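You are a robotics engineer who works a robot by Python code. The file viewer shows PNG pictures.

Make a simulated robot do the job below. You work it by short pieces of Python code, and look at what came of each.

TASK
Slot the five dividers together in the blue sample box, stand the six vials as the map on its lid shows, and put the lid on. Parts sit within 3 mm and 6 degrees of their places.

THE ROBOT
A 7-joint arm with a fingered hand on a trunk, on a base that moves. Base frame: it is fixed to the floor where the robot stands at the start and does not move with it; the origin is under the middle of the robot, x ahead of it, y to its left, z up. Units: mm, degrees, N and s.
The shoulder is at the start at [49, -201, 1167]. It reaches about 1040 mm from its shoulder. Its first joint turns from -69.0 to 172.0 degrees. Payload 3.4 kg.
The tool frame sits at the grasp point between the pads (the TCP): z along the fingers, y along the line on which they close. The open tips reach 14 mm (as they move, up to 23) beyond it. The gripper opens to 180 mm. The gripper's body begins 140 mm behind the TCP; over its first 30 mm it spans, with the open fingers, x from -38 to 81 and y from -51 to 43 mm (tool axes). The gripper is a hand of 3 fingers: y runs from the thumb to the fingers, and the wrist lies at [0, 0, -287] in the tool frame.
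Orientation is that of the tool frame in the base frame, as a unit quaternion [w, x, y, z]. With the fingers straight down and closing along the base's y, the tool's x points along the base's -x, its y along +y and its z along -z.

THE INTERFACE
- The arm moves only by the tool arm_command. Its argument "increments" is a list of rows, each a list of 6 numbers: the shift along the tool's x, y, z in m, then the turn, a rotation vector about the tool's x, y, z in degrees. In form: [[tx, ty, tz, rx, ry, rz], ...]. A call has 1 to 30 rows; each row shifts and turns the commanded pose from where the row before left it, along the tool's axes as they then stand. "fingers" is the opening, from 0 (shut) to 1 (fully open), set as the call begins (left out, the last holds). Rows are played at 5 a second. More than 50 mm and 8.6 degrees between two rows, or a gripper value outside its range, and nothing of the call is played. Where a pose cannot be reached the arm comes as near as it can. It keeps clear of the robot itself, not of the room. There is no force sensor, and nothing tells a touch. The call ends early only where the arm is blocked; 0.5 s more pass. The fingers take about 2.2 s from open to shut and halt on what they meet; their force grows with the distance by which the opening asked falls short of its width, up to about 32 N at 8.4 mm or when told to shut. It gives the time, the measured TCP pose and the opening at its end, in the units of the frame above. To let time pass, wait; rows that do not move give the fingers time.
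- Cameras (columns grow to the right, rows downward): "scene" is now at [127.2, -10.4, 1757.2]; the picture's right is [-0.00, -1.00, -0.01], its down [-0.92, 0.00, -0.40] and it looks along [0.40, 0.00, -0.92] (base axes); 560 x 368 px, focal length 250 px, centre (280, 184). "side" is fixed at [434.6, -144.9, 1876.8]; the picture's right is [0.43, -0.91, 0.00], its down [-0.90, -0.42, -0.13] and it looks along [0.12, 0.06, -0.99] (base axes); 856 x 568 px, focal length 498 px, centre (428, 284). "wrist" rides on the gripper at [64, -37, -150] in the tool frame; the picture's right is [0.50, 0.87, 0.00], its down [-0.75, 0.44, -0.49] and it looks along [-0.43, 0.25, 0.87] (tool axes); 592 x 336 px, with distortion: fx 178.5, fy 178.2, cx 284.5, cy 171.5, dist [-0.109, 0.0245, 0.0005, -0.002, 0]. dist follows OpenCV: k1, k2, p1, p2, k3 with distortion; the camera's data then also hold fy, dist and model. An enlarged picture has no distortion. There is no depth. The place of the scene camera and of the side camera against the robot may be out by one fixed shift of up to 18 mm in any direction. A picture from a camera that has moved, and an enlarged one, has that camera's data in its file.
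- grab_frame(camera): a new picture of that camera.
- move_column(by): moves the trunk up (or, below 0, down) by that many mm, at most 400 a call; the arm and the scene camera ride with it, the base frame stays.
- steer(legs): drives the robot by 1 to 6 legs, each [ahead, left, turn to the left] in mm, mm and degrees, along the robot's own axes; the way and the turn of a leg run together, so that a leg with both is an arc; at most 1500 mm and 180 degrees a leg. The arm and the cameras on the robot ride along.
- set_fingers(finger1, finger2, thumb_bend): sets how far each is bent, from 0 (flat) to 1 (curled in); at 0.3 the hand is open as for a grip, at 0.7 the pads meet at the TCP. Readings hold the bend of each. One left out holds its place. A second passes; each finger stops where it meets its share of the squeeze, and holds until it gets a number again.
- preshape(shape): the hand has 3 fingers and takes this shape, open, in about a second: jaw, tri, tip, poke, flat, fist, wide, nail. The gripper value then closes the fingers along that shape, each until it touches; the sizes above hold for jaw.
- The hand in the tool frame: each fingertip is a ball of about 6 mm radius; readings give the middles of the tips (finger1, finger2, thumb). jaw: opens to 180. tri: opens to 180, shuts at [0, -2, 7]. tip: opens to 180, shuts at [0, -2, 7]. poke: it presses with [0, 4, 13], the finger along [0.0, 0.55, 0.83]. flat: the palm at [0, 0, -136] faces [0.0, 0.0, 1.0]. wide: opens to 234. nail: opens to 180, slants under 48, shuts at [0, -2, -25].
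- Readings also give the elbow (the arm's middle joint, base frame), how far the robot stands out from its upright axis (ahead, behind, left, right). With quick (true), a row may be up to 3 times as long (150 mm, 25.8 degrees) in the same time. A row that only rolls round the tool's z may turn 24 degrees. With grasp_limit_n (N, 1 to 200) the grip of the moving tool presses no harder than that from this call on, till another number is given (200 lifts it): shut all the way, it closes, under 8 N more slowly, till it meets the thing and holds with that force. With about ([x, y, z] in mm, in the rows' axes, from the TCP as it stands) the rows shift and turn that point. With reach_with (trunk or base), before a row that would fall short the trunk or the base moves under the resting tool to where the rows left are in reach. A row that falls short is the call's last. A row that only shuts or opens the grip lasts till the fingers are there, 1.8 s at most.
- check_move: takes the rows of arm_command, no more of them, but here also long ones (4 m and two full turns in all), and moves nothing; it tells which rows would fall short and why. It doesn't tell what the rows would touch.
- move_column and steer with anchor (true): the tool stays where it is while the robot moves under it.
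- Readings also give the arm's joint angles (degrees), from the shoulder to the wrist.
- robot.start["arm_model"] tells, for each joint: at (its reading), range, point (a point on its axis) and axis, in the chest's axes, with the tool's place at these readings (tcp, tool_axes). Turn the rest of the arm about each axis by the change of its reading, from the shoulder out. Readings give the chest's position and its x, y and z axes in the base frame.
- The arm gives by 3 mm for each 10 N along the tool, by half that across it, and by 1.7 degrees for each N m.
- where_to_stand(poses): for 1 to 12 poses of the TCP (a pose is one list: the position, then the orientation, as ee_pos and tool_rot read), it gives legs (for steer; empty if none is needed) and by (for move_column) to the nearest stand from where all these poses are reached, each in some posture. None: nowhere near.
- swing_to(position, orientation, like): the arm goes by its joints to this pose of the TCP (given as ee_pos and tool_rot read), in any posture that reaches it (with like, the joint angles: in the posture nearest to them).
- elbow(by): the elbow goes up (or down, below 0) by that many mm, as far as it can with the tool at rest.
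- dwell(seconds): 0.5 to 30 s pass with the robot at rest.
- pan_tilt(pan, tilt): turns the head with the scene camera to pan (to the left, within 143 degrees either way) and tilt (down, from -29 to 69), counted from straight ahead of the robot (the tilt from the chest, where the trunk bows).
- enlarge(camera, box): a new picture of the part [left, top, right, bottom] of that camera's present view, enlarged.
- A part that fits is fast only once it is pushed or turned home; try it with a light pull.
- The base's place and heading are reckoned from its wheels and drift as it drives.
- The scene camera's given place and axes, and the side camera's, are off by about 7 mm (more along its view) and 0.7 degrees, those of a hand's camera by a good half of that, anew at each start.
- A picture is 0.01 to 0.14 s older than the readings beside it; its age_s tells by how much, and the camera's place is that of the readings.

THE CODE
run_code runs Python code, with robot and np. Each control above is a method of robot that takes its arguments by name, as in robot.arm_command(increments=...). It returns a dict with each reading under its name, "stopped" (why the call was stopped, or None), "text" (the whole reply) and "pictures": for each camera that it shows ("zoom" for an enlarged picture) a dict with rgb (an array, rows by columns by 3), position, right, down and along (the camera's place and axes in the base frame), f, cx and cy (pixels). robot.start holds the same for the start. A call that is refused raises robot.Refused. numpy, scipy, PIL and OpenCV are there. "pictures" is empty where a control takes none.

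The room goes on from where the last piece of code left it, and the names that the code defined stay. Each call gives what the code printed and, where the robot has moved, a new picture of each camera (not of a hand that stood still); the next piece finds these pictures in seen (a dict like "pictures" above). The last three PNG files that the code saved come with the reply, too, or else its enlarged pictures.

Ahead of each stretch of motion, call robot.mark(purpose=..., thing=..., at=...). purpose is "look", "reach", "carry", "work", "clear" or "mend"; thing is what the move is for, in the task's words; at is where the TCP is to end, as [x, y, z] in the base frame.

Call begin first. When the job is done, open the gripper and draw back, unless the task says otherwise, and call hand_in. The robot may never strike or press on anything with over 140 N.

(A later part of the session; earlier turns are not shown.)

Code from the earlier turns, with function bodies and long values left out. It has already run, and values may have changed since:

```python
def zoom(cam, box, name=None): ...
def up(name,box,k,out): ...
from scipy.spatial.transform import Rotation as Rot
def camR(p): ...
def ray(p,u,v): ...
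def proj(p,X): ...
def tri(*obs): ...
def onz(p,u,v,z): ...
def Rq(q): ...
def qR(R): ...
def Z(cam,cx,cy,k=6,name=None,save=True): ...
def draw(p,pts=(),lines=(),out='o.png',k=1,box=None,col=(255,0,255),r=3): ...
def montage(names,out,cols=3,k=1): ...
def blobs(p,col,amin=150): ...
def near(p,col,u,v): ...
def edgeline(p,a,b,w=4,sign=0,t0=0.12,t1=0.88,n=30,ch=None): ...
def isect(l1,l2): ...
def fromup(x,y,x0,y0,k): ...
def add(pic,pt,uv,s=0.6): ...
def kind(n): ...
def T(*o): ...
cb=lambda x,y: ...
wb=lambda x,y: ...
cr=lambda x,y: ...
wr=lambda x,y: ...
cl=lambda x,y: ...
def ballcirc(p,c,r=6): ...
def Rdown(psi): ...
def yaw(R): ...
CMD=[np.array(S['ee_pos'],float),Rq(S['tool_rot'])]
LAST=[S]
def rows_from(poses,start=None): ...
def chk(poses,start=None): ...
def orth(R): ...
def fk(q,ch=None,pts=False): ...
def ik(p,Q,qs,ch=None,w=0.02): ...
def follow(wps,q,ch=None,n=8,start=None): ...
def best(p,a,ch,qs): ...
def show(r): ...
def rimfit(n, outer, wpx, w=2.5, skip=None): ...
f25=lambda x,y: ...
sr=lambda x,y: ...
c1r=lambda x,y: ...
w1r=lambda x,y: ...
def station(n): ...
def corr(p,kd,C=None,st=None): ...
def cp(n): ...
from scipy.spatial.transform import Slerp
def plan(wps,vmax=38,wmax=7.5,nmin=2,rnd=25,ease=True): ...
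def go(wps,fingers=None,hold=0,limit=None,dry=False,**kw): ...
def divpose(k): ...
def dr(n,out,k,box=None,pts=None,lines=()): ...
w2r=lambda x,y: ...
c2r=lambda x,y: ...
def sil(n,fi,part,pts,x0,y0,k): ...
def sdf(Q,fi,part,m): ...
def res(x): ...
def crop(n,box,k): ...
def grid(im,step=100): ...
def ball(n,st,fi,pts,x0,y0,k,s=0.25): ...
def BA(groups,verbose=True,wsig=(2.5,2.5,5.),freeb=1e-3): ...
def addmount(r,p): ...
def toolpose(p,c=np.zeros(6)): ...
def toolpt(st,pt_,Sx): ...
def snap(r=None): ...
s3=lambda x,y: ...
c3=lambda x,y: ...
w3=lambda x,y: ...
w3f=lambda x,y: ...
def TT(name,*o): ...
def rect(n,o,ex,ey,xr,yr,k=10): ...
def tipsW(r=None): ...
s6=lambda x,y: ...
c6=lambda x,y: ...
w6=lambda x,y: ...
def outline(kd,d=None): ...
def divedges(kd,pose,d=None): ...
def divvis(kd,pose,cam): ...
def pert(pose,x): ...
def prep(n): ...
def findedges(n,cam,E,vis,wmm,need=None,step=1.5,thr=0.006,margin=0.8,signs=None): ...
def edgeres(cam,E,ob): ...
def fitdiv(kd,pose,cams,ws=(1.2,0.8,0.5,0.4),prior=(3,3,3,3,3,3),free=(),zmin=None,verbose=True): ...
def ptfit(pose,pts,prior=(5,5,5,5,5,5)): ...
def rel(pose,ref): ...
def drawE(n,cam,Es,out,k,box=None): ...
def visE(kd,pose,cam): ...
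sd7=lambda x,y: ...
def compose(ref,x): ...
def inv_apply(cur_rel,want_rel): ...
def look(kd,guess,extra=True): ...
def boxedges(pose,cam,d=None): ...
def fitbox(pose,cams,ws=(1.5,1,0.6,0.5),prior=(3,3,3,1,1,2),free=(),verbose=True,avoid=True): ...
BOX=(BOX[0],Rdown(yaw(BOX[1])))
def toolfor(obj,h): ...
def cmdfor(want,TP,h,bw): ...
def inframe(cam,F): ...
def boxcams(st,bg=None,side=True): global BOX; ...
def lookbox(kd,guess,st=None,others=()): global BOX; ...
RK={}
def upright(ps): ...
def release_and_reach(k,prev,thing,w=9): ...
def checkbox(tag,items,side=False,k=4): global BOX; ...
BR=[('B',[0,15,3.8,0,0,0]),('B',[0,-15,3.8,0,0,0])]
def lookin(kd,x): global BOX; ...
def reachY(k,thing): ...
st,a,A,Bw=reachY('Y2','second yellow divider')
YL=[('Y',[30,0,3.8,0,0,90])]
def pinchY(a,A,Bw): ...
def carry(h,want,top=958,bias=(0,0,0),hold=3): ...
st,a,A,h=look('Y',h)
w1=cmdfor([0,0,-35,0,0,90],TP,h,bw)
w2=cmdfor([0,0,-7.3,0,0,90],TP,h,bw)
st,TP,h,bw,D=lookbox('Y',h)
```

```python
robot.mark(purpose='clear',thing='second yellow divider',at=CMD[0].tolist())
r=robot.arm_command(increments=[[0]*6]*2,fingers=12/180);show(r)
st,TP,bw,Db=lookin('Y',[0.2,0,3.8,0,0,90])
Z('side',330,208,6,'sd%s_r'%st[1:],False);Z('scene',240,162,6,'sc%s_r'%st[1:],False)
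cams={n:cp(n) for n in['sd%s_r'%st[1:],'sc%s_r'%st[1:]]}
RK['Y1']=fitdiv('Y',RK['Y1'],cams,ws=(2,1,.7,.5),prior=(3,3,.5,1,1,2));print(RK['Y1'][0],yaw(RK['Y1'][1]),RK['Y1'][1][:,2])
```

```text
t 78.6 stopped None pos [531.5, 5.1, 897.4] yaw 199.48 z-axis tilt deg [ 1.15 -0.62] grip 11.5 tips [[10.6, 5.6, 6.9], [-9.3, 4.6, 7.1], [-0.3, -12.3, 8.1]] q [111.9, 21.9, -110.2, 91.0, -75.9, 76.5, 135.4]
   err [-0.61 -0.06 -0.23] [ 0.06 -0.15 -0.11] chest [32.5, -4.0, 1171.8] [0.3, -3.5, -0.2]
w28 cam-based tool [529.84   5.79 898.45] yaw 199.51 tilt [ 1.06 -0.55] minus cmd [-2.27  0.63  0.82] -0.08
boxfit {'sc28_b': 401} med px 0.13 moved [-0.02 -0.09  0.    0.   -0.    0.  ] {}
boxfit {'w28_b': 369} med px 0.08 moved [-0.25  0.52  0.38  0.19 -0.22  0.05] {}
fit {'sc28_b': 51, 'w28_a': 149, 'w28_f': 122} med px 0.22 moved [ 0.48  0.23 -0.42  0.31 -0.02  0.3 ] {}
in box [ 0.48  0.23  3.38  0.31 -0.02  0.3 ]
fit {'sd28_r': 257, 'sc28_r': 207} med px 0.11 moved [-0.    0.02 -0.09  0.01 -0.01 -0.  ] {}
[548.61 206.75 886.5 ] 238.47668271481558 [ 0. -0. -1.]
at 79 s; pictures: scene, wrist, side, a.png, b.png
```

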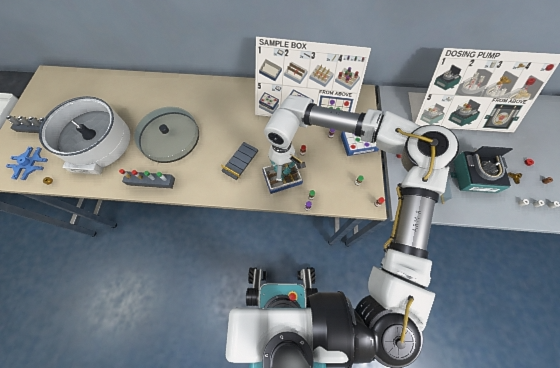

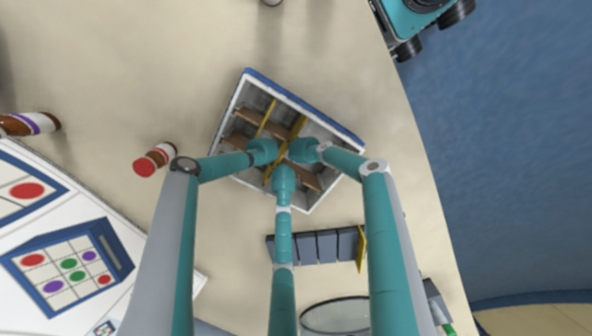

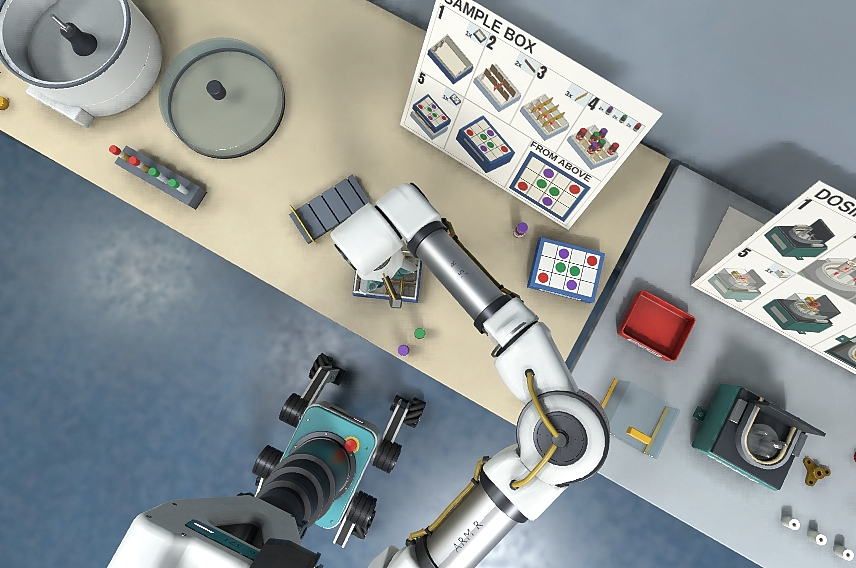

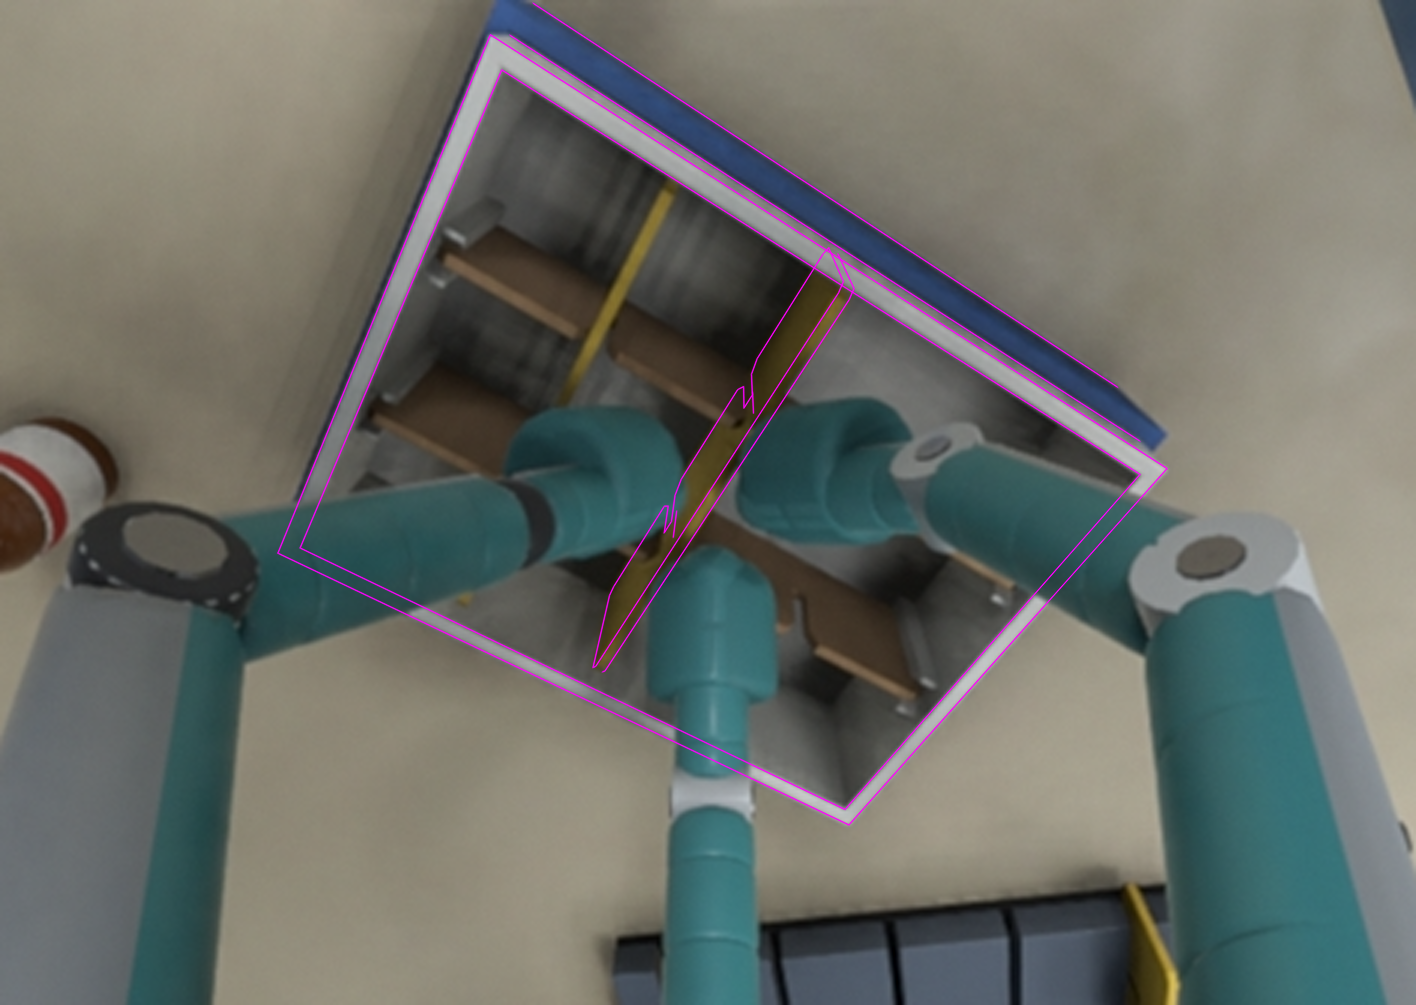

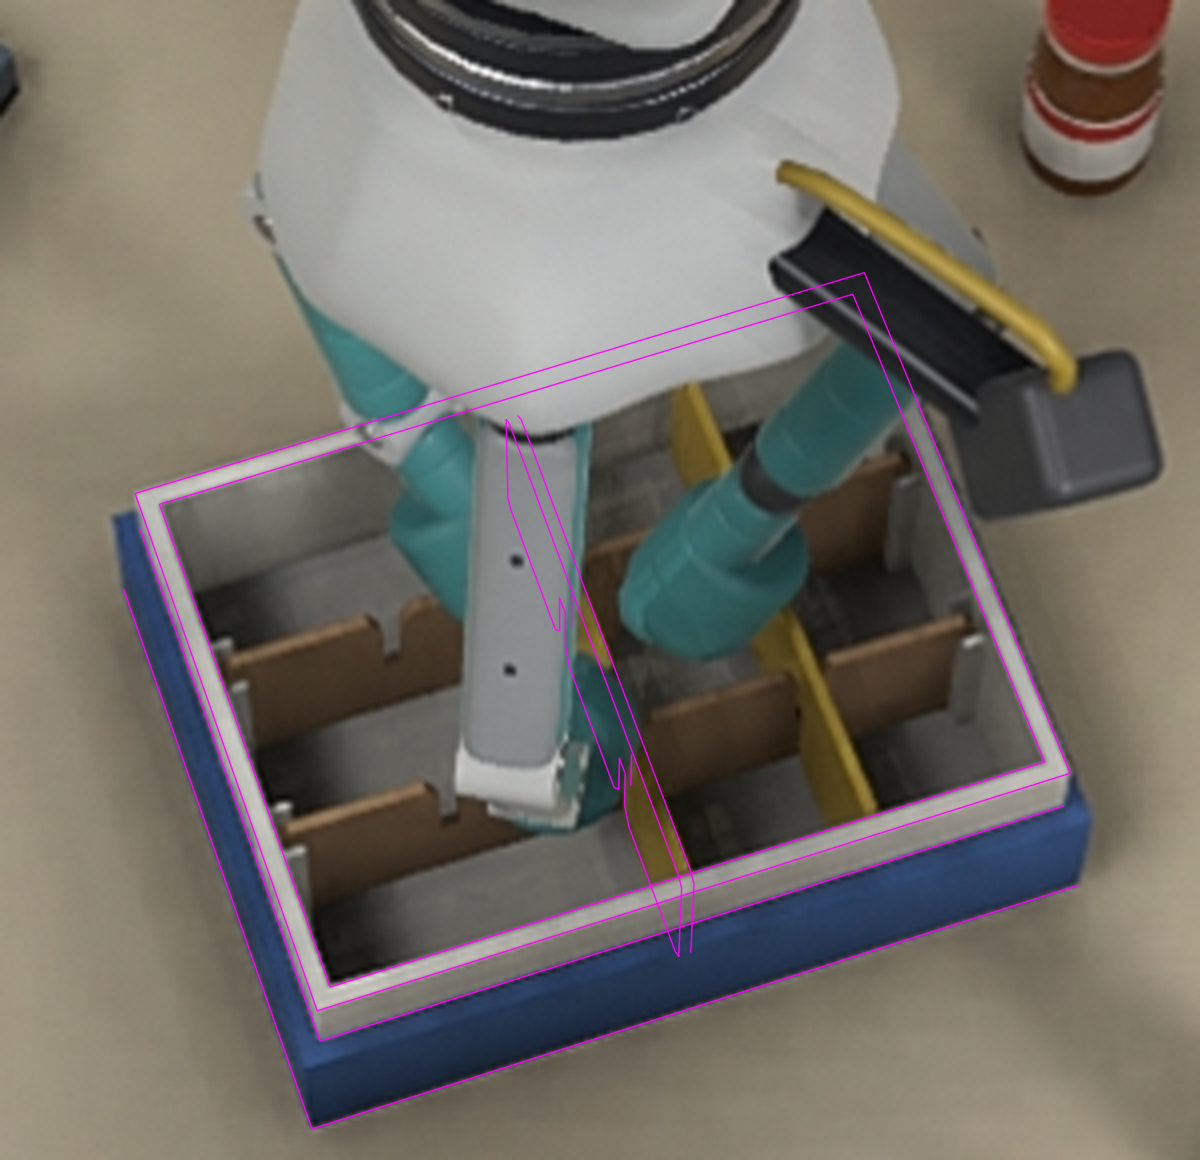

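```python
st,a,A,Bw=reachY('Y1','third yellow divider')
YL.append(('Y',[0,0,3.8,0,0,90]))
cams=checkbox(st[1:],BR+YL)
```

```text
t 82.0 stopped None pos [548.2, 207.9, 910.8] yaw 238.25 z-axis tilt deg [ 0.06 -0.1 ] grip 11.6 tips [[10.6, 5.6, 6.9], [-11.1, 5.9, 7.7], [-0.3, -12.3, 8.1]] q [107.8, -7.0, -104.9, 59.9, -71.4, 82.4, 95.7]
   err [0.23 0.03 1.7 ] [-0.1  -0.06 -0.22] chest [33.5, -0.3, 1166.8] [0.3, -3.5, -0.2]
w29 cam-based tool [547.   207.05 912.28] yaw 238.34 tilt [-0.   -0.09] minus cmd [-0.97 -0.83  3.18] -0.14
fit {'w29_a': 180} med px 0.17 moved [ 0.79  0.46  3.34 -0.87 -2.19  0.55] {}
rel tool [ 0.16 -1.05 29.12 -0.82 -2.27  0.41] upright [-0.87 -0.69 25.68 -0.04 -0.08  0.43]
boxfit {'sc29_b': 469} med px 0.11 moved [ 0.    0.09  0.    0.   -0.    0.03] {}
box [530.06   3.37 890.46] 288.95777150598354
at 82 s; pictures: scene, wrist, side, a.png, b.png
```

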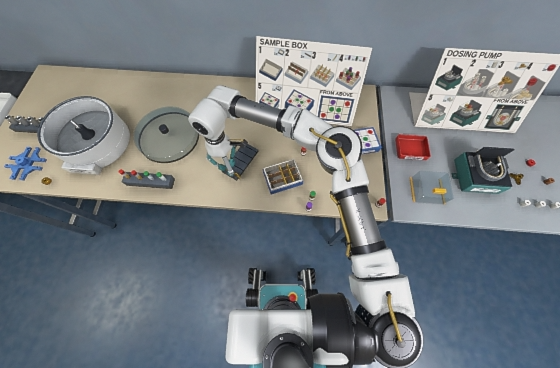

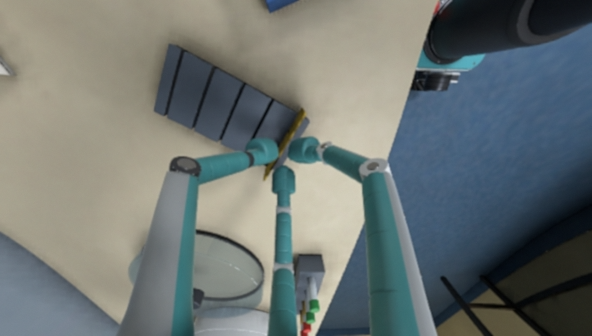

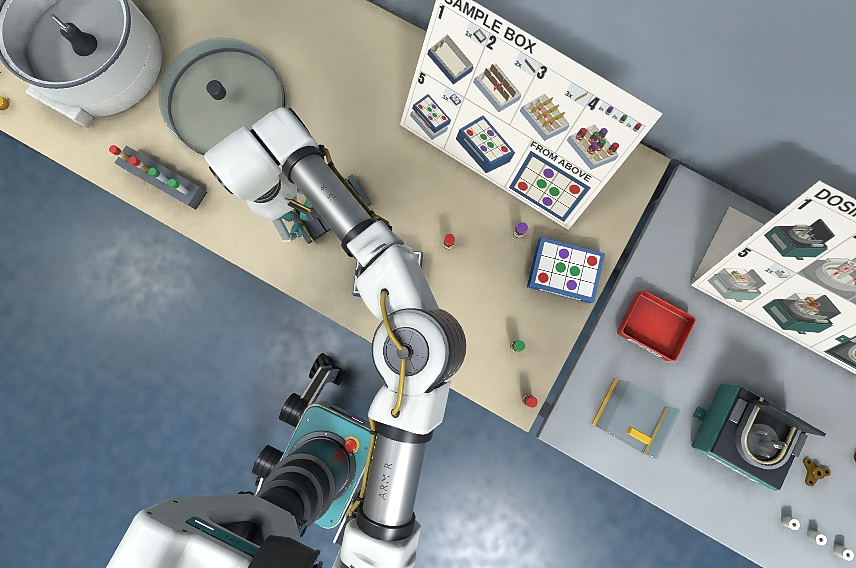

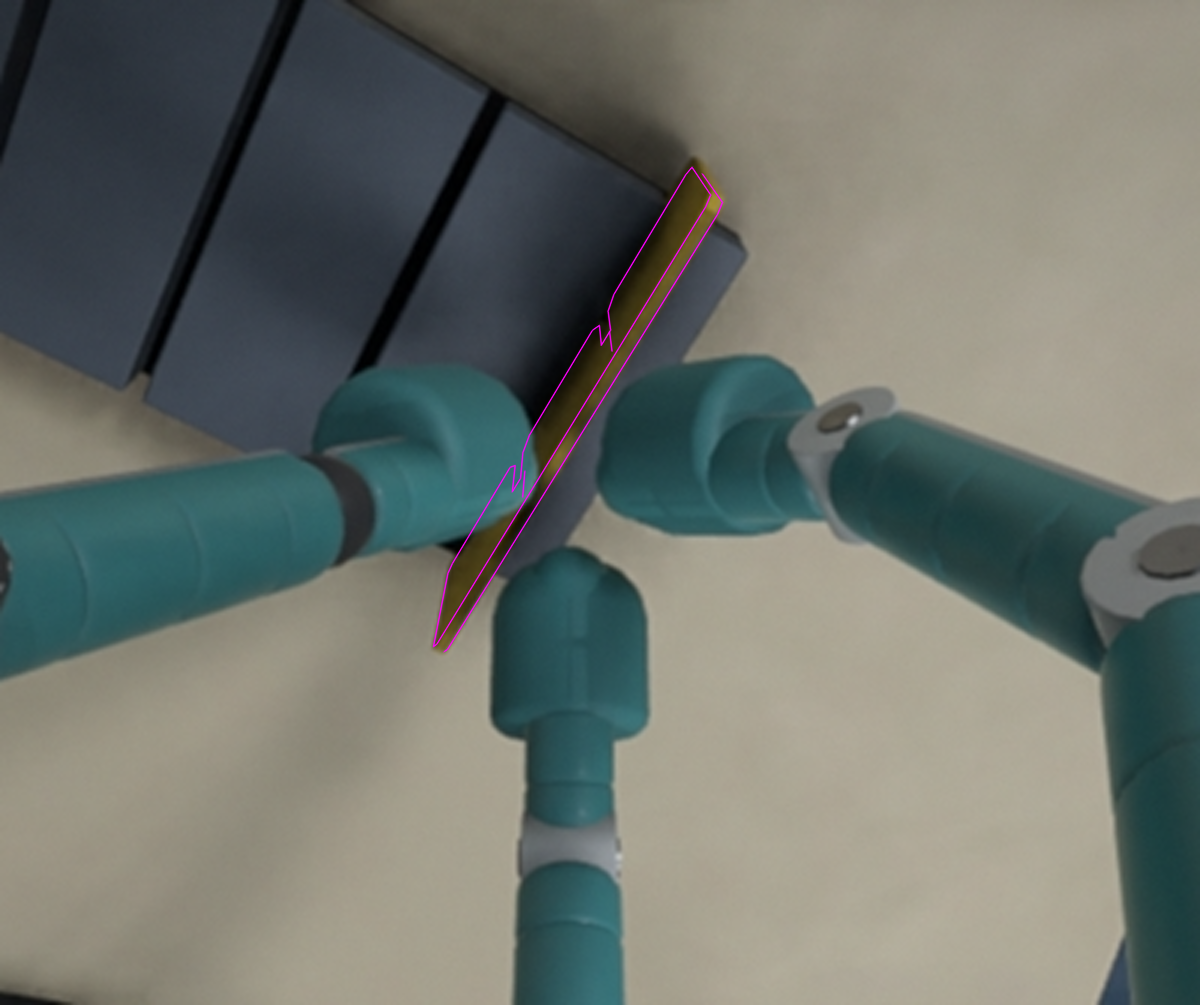

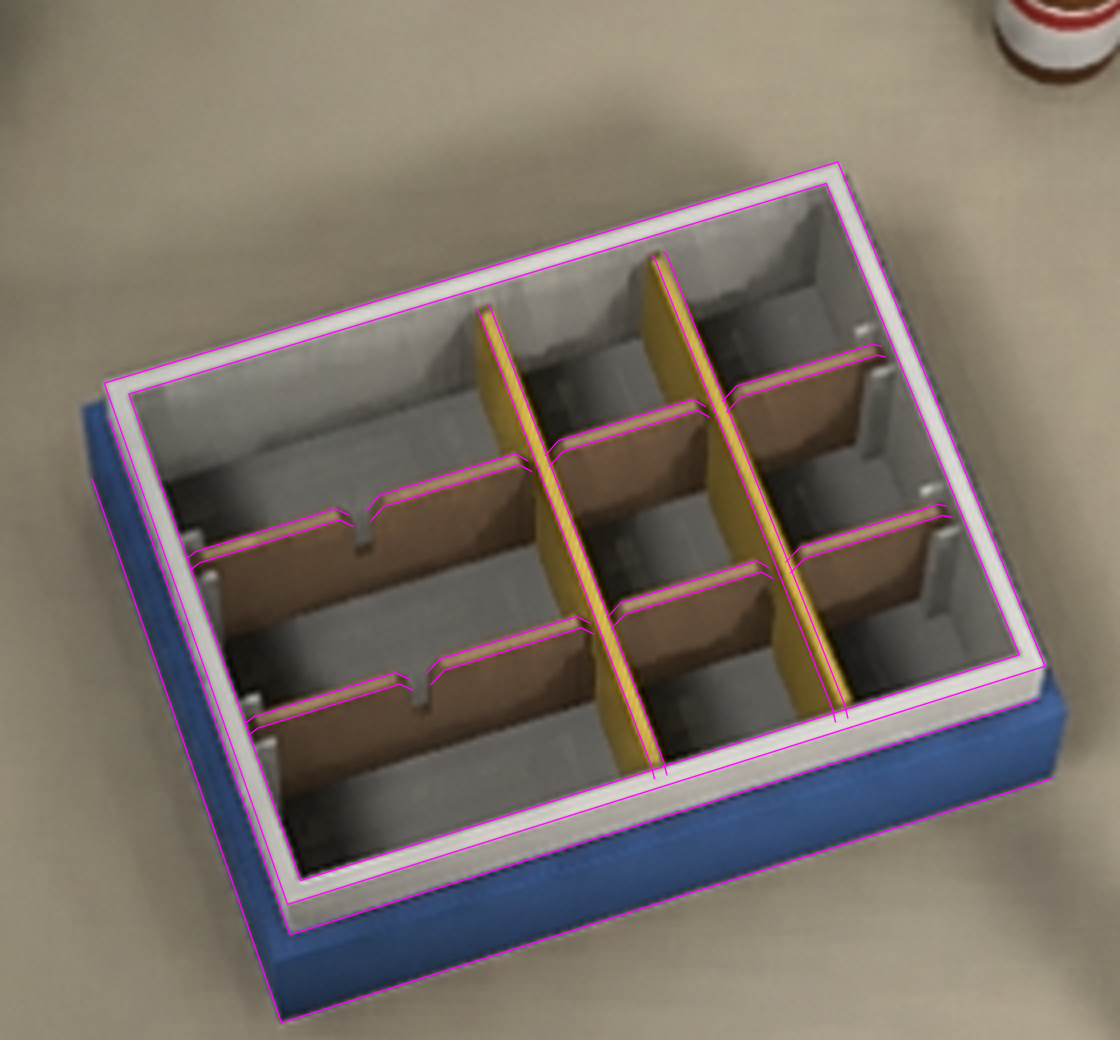

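```python
Bw=fitdiv('Y',RK['Y1'],{st+'_a':cp(st+'_a')},ws=(2.5,1.5,1,.6,.4),prior=(2,2,.15,.01,.01,.3));print('rel tool',rel(Bw,(a,A)))
drawE(st+'_a',cp(st+'_a'),[visE('Y',Bw,cp(st+'_a'))],'b.png',3,(100,0,500,336))
cur=rel(Bw,(a,A))
if abs(cur[0])<2.5 and abs(cur[1]+2.2)<1.8: st,a,A,h=pinchY(a,A,Bw)
```

```text
fit {'w29_a': 177} med px 0.17 moved [ 0.17  0.52  3.56 -0.   -0.    0.2 ] {}
rel tool [-0.45 -0.99 29.34  0.05 -0.07  0.06]
t 83.4 stopped None pos [545.7, 208.6, 887.7] yaw 238.25 z-axis tilt deg [ 0.06 -0.1 ] grip 16.2 tips [[13.1, 9.0, 7.8], [-13.6, 7.0, 7.6], [-0.2, -16.1, 8.0]] q [106.0, -7.2, -105.9, 60.2, -72.5, 80.7, 96.2]
   err [-1.51 -0.26  0.4 ] [-0.1  -0.06 -0.37] chest [33.5, -0.5, 1166.8] [0.3, -3.5, -0.2]
t 84.8 stopped None pos [546.1, 208.7, 887.8] yaw 238.25 z-axis tilt deg [ 0.16 -0.04] grip 1.3 tips [[4.4, 3.3, 7.8], [-4.2, 2.8, 7.8], [0.2, -6.1, 6.8]] q [106.0, -7.2, -105.9, 60.1, -72.5, 80.7, 96.2]
   err [-1.11 -0.16  0.5 ] [-0.04 -0.16 -0.37] chest [33.6, -0.5, 1166.8] [0.3, -3.5, -0.2]
w30 cam-based tool [547.16 209.06 889.25] yaw 238.27 tilt [ 0.07 -0.2 ] minus cmd [-0.05  0.21  1.95] -0.35
fit {'w30_a': 143, 'w30_f': 77} med px 0.32 moved [ 1.17  1.35  3.31  1.99 -1.98 -0.17] {}
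in hand [ 1.16 -0.65  3.61  1.99 -1.98  0.03]
at 85 s; pictures: scene, wrist, side, b.png, a.png
```

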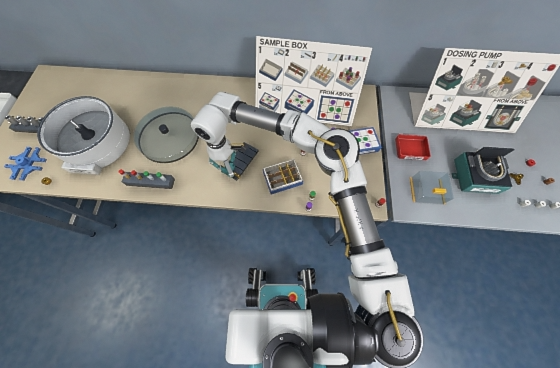

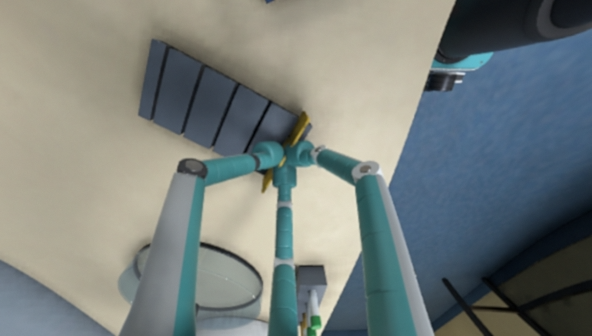

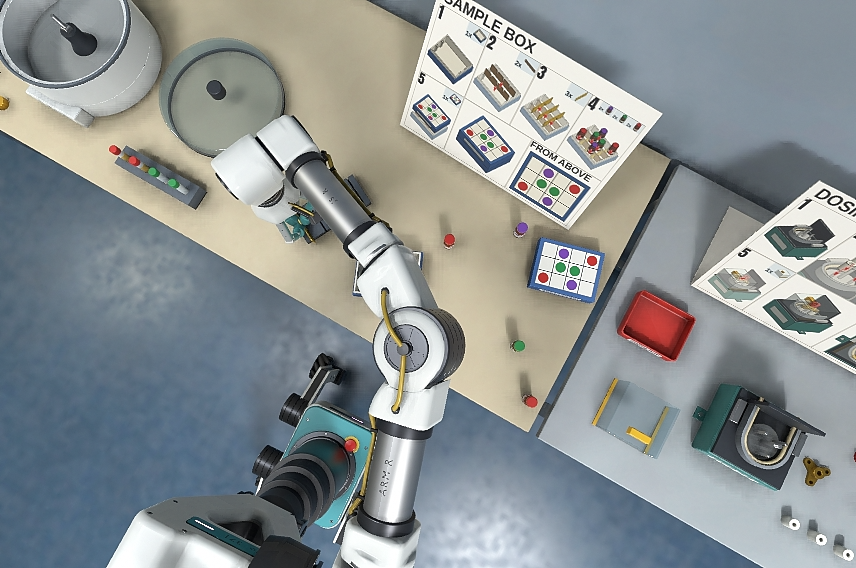

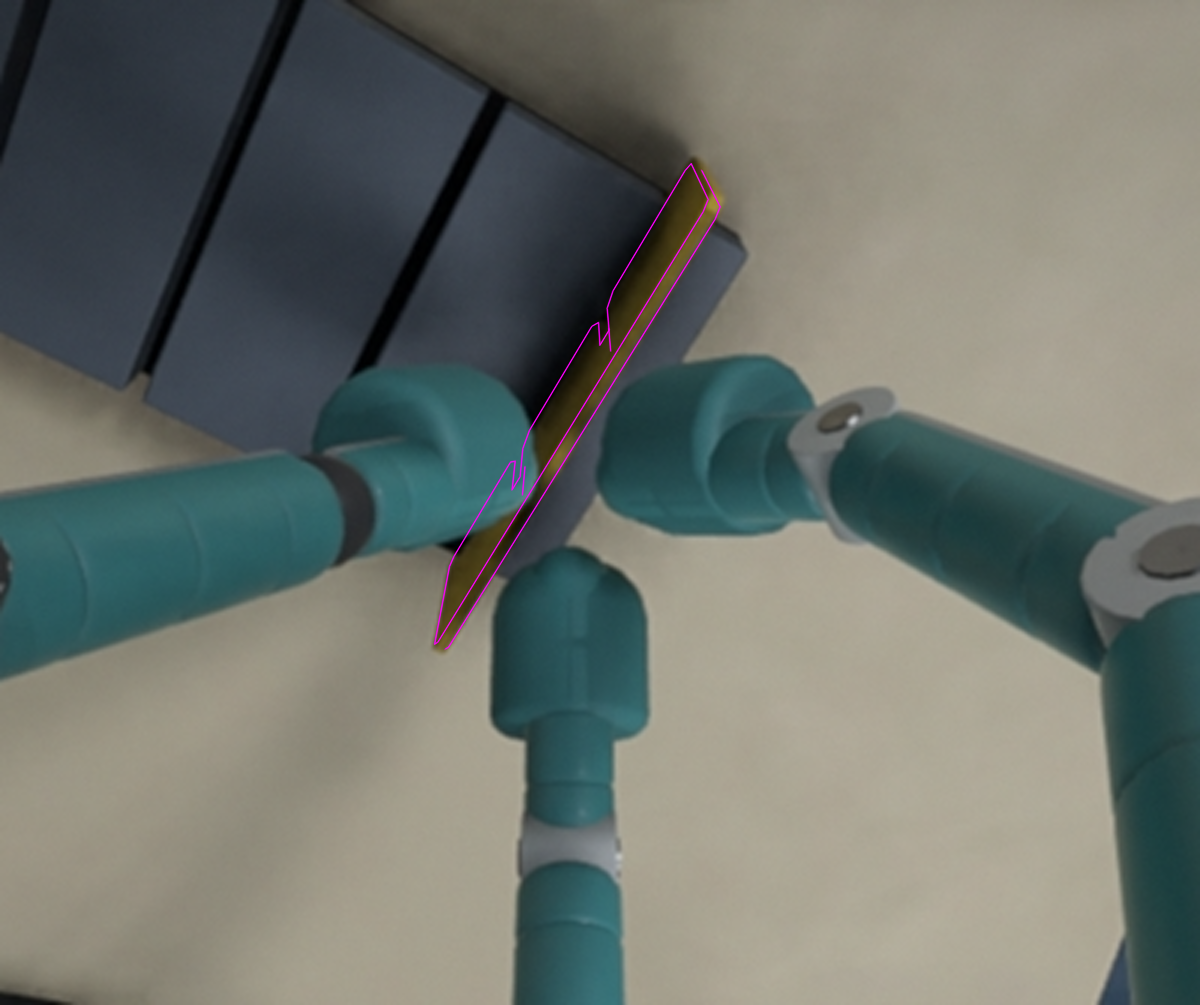

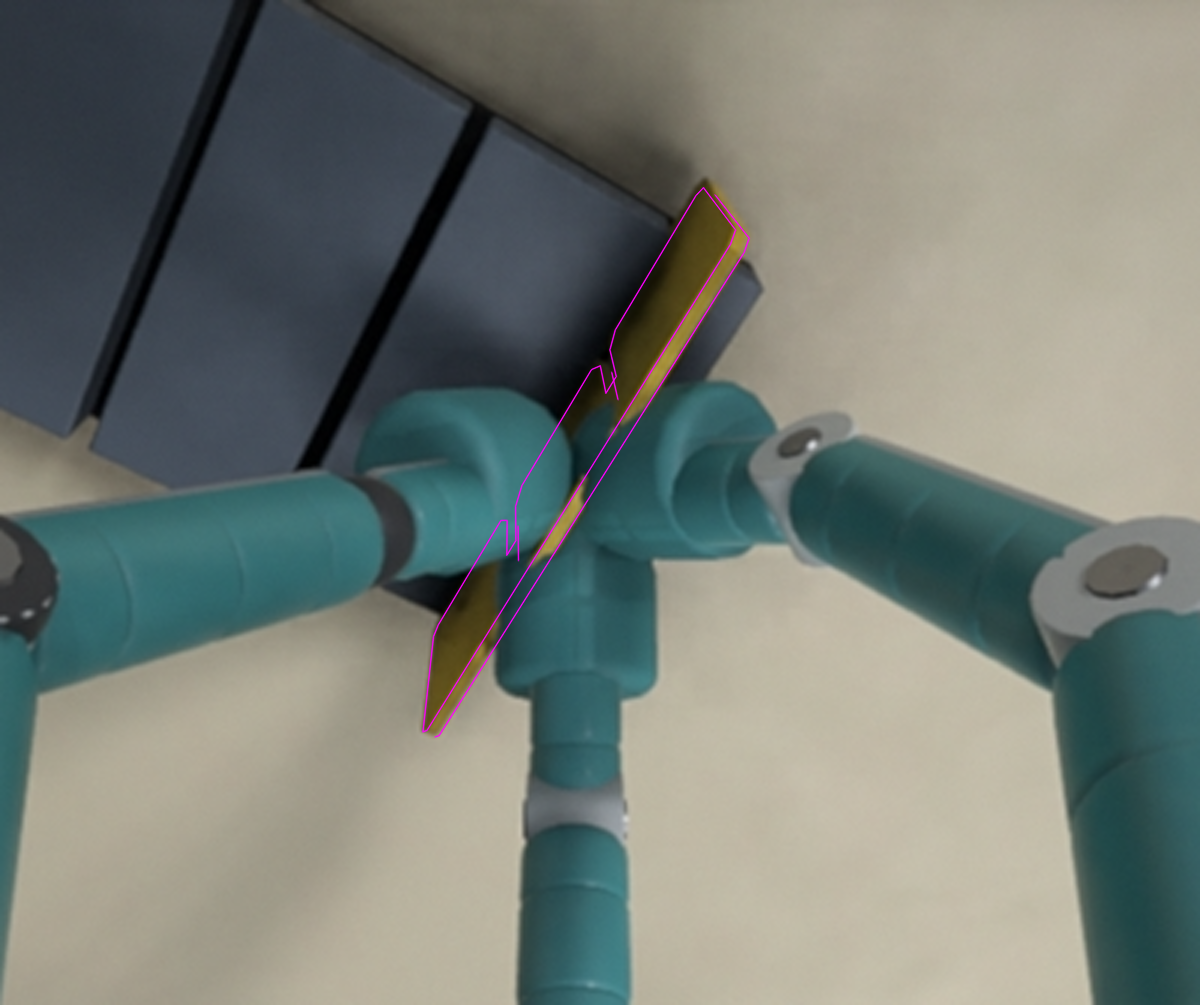

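```python
Z('scene',232,165,6,'sc30_r',False)
cs={n:cp(n) for n in['w30_a','w30_f']}
Bw=fitdiv('Y',compose((a,A),[2.2,-1.1,1.2,1.5,0,0.1]),cs,ws=(.5,.4,.35),prior=(1,1,1,2,1,1));h=rel(Bw,(a,A));print(h)
drawE('w30_a',cp('w30_a'),[visE('Y',Bw,cp('w30_a'))],'a.png',4,(200,30,400,280))
Bs=fitdiv('Y',RK['Y1'],{'sc30_r':cp('sc30_r')},ws=(1.5,1,.5),prior=(2,2,.01,2,1,1));print(rel(Bs,RK['Y1']),rel(Bs,(np.array(LAST[0]['ee_pos']),A)))
drawE('sc30_r',cp('sc30_r'),[visE('Y',Bs,cp('sc30_r'))],'b.png',4,(130,60,400,320))
```

```text
fit {'w30_a': 116, 'w30_f': 64} med px 0.24 moved [ 0.27 -0.    0.51  0.3  -1.92 -0.03] {}
[ 2.47 -1.11  1.71  1.8  -1.92  0.05]
fit {'sc30_r': 82} med px 0.16 moved [-2.04 -0.73 -0.   -0.11  0.09 -0.51] {}
[-2.04 -0.73 -0.   -0.11  0.09 -0.51] [-1.7  -3.88  1.3  -0.17 -0.04 -0.72]
at 85 s; pictures: a.png, b.png
```

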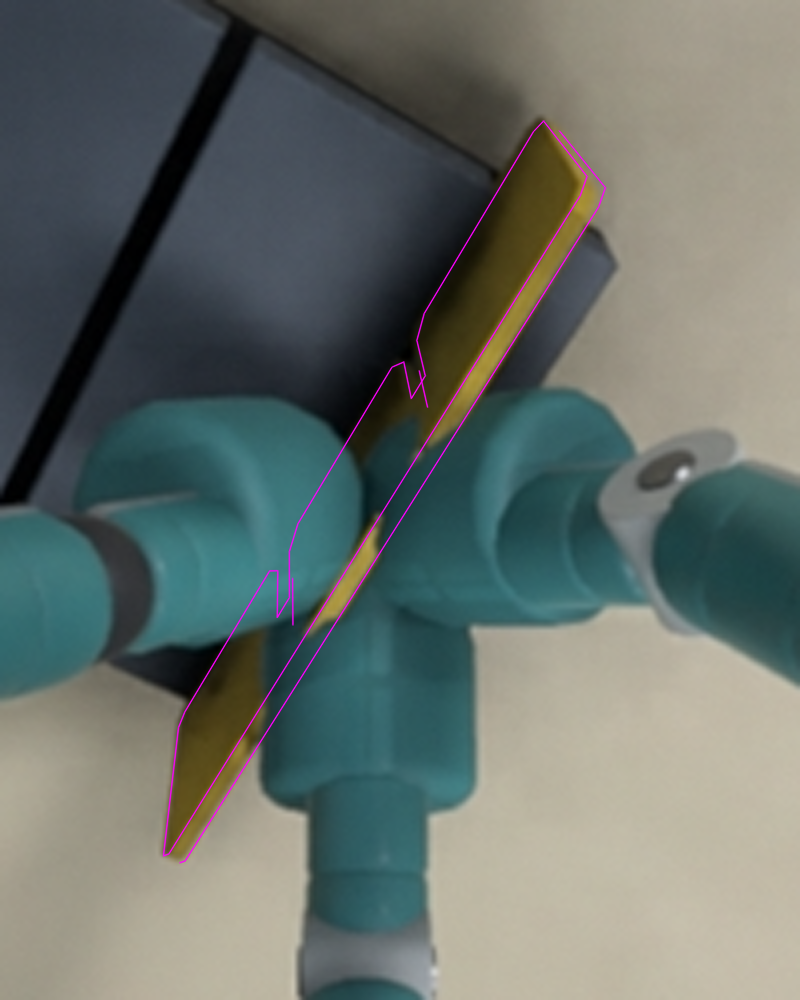

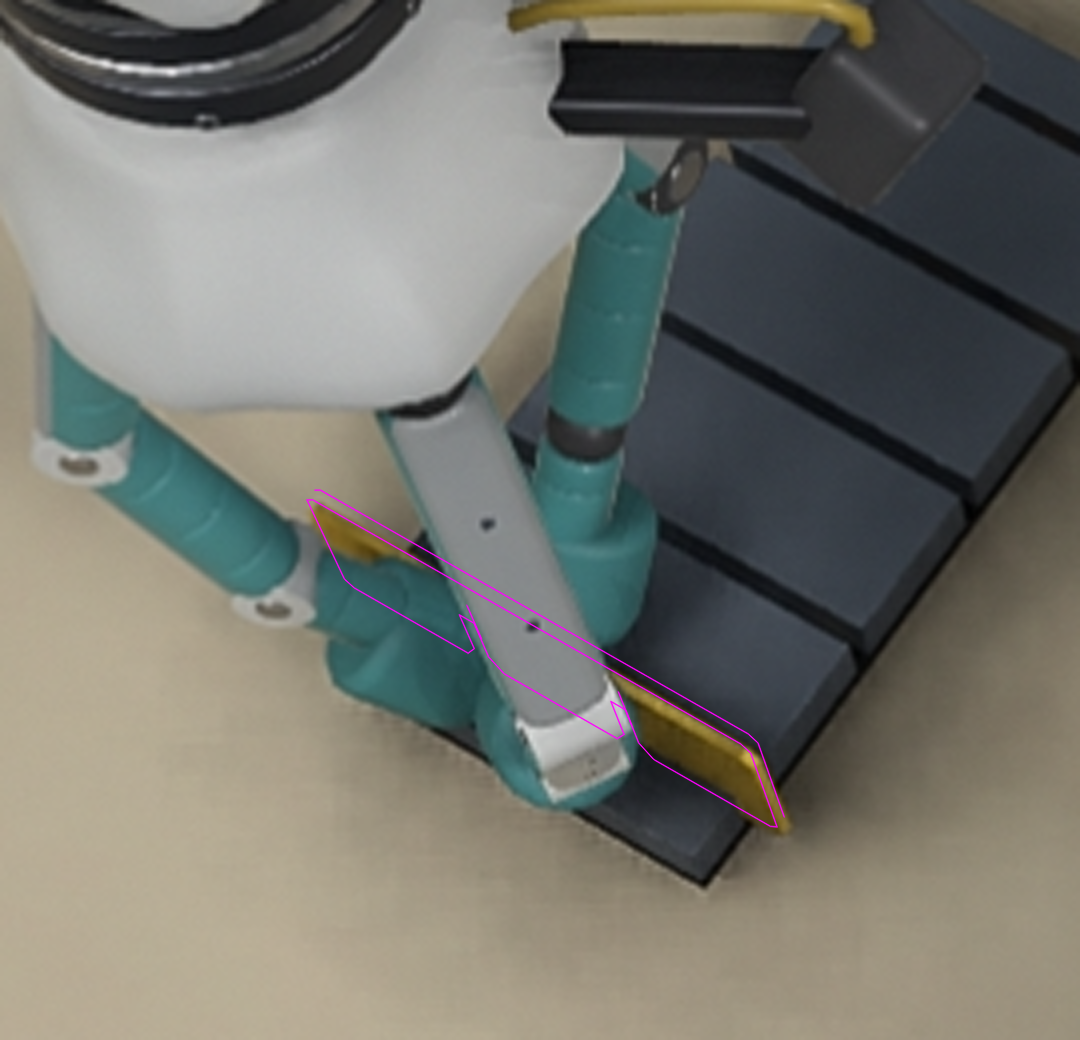

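```python
h=np.array([2.0,-1.3,1.4,1.2,0,0.05])
robot.mark(purpose='carry',thing='third yellow divider',at=toolfor(compose(BOX,[-30,0,-7,0,0,90]),h)[0].tolist())
r=carry(h,[-30,0,-39,0,0,90],top=950,bias=(-1,0.3,0.3))
st,a,A,h=look('Y',h)
st,TP,h,bw,D=lookbox('Y',h,st=st)
print(rel(D,compose(bw,[-30,0,0,0,0,90])))
```

```text
t 88.3 stopped None pos [521.9, 33.2, 931.1] yaw 198.89 z-axis tilt deg [-0.51  0.96] grip 1.8 tips [[4.0, 1.4, 6.8], [-4.1, 1.9, 6.4], [1.0, -7.1, 7.0]] q [114.9, 19.6, -108.5, 89.5, -70.9, 78.4, 136.2]
   err [-0.89 -0.1   0.51] [-0.18  0.12 -0.12] chest [34.9, -2.5, 1165.0] [0.3, -3.5, -0.2]
w31 cam-based tool [521.17  32.95 930.52] yaw 198.93 tilt [-0.45  0.81] minus cmd [-1.62 -0.35 -0.07] -0.08
fit {'w31_a': 156, 'w31_f': 79} med px 0.16 moved [-0.15 -1.24 -1.26 -0.79 -0.53 -0.28] {}
in hand [ 1.85 -2.51  0.11  0.41 -0.53 -0.24]
boxfit {'sc31_b': 405} med px 0.14 moved [-0.02  0.1   0.    0.   -0.   -0.03] {}
boxfit {'w31_b': 289} med px 0.09 moved [ 0.62  0.03  1.14  0.06 -0.02  0.07] {}
fit {'sc31_b': 74, 'w31_a': 154, 'w31_f': 80} med px 0.14 moved [-0.    0.08  0.34  0.01 -0.24  0.06] {}
divider in box [-29.05   0.49 -40.7    0.07  -0.79  89.82] in hand [ 1.85 -2.43  0.45  0.42 -0.77 -0.18]
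[  0.49  -0.95 -40.7   -0.46  -0.55  -0.18]
at 88 s; pictures: scene, wrist, side, a.png, b.png
```

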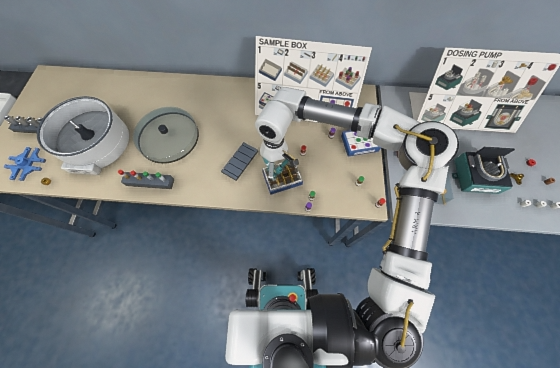

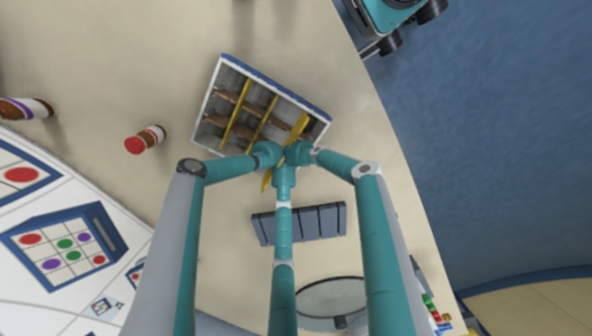

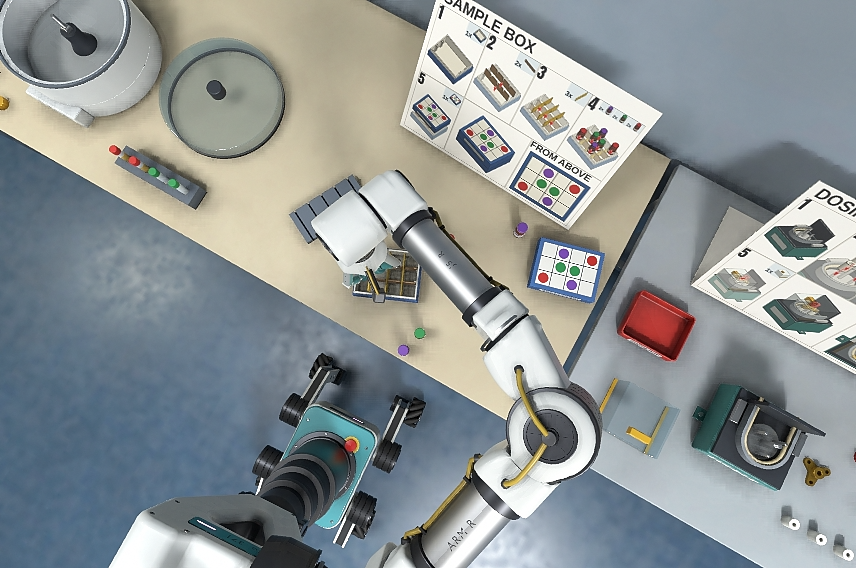

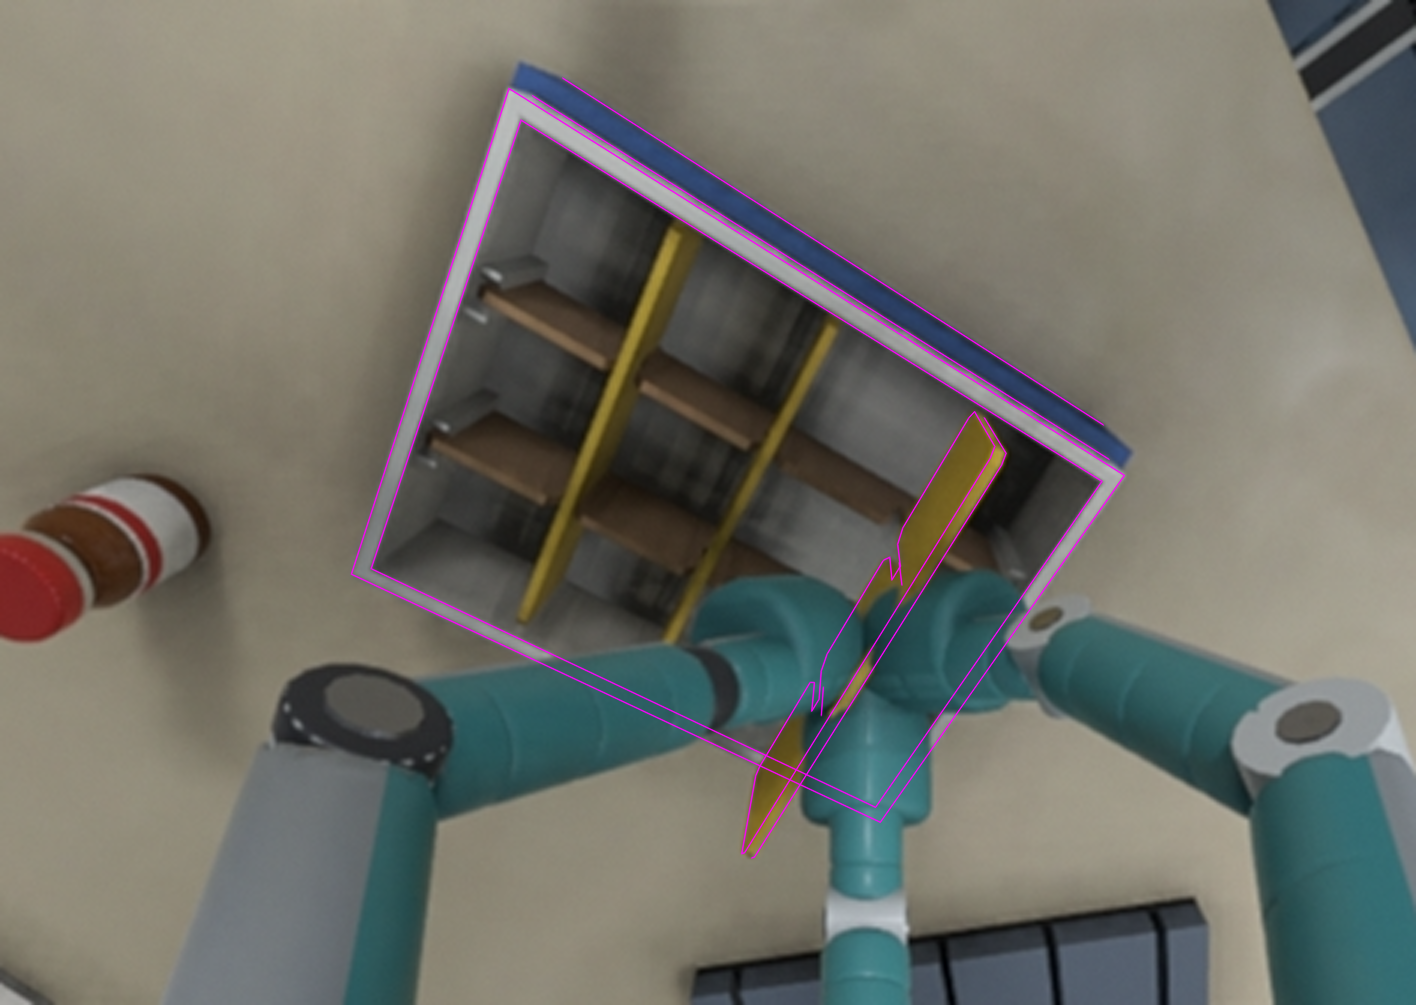

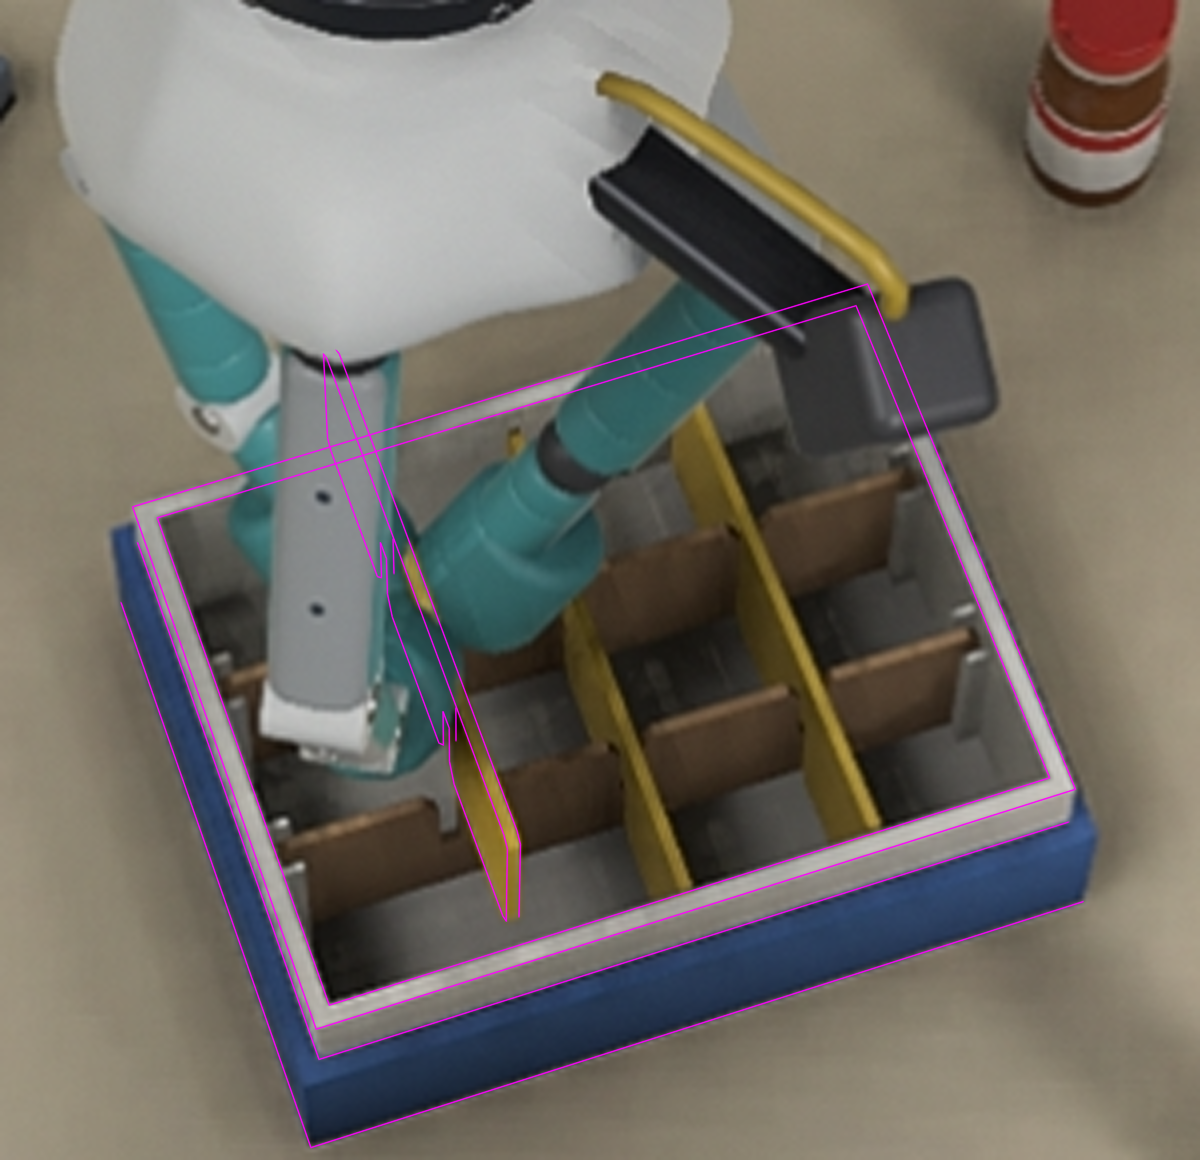

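```python
w1=cmdfor([-29.8,0,-35,0,0,90],TP,h,bw);w2=cmdfor([-29.8,0,-8,0,0,90],TP,h,bw)
r=go([w1,w2],vmax=5.5,rnd=1,hold=1)
st,TP,h,bw,D=lookbox('Y',h);print(rel(D,compose(bw,[-30,0,0,0,0,90])))
```

```text
t 90.4 stopped None pos [521.9, 34.3, 898.4] yaw 199.01 z-axis tilt deg [-1.02  0.53] grip 2.0 tips [[4.0, 1.4, 6.8], [-4.1, 1.9, 6.4], [1.0, -7.1, 7.0]] q [112.3, 18.8, -109.8, 89.1, -72.7, 76.6, 136.5]
   err [-1.15  0.11  0.55] [0.01 0.26 0.17] chest [35.0, -2.4, 1165.0] [0.3, -3.5, -0.2]
w32 cam-based tool [521.18  33.94 899.49] yaw 198.96 tilt [-0.97  0.48] minus cmd [-1.87 -0.25  1.64] 0.13
boxfit {'sc32_b': 400} med px 0.14 moved [-0.08 -0.46  0.    0.   -0.    0.14] {}
boxfit {'w32_b': 334} med px 0.11 moved [ 0.48  0.19 -0.05  0.23 -0.    0.01] {}
fit {'sc32_b': 53, 'w32_a': 126, 'w32_f': 75} med px 0.14 moved [-0.14 -0.42  0.11 -0.56  0.46  0.16] {}
divider in box [-29.34   0.37  -8.4   -1.25  -0.17  89.87] in hand [ 1.7  -2.86  0.56 -0.13 -0.3  -0.03]
[ 0.37 -0.66 -8.4  -0.9   0.69 -0.13]
at 90 s; pictures: scene, wrist, side, a.png, b.png
```

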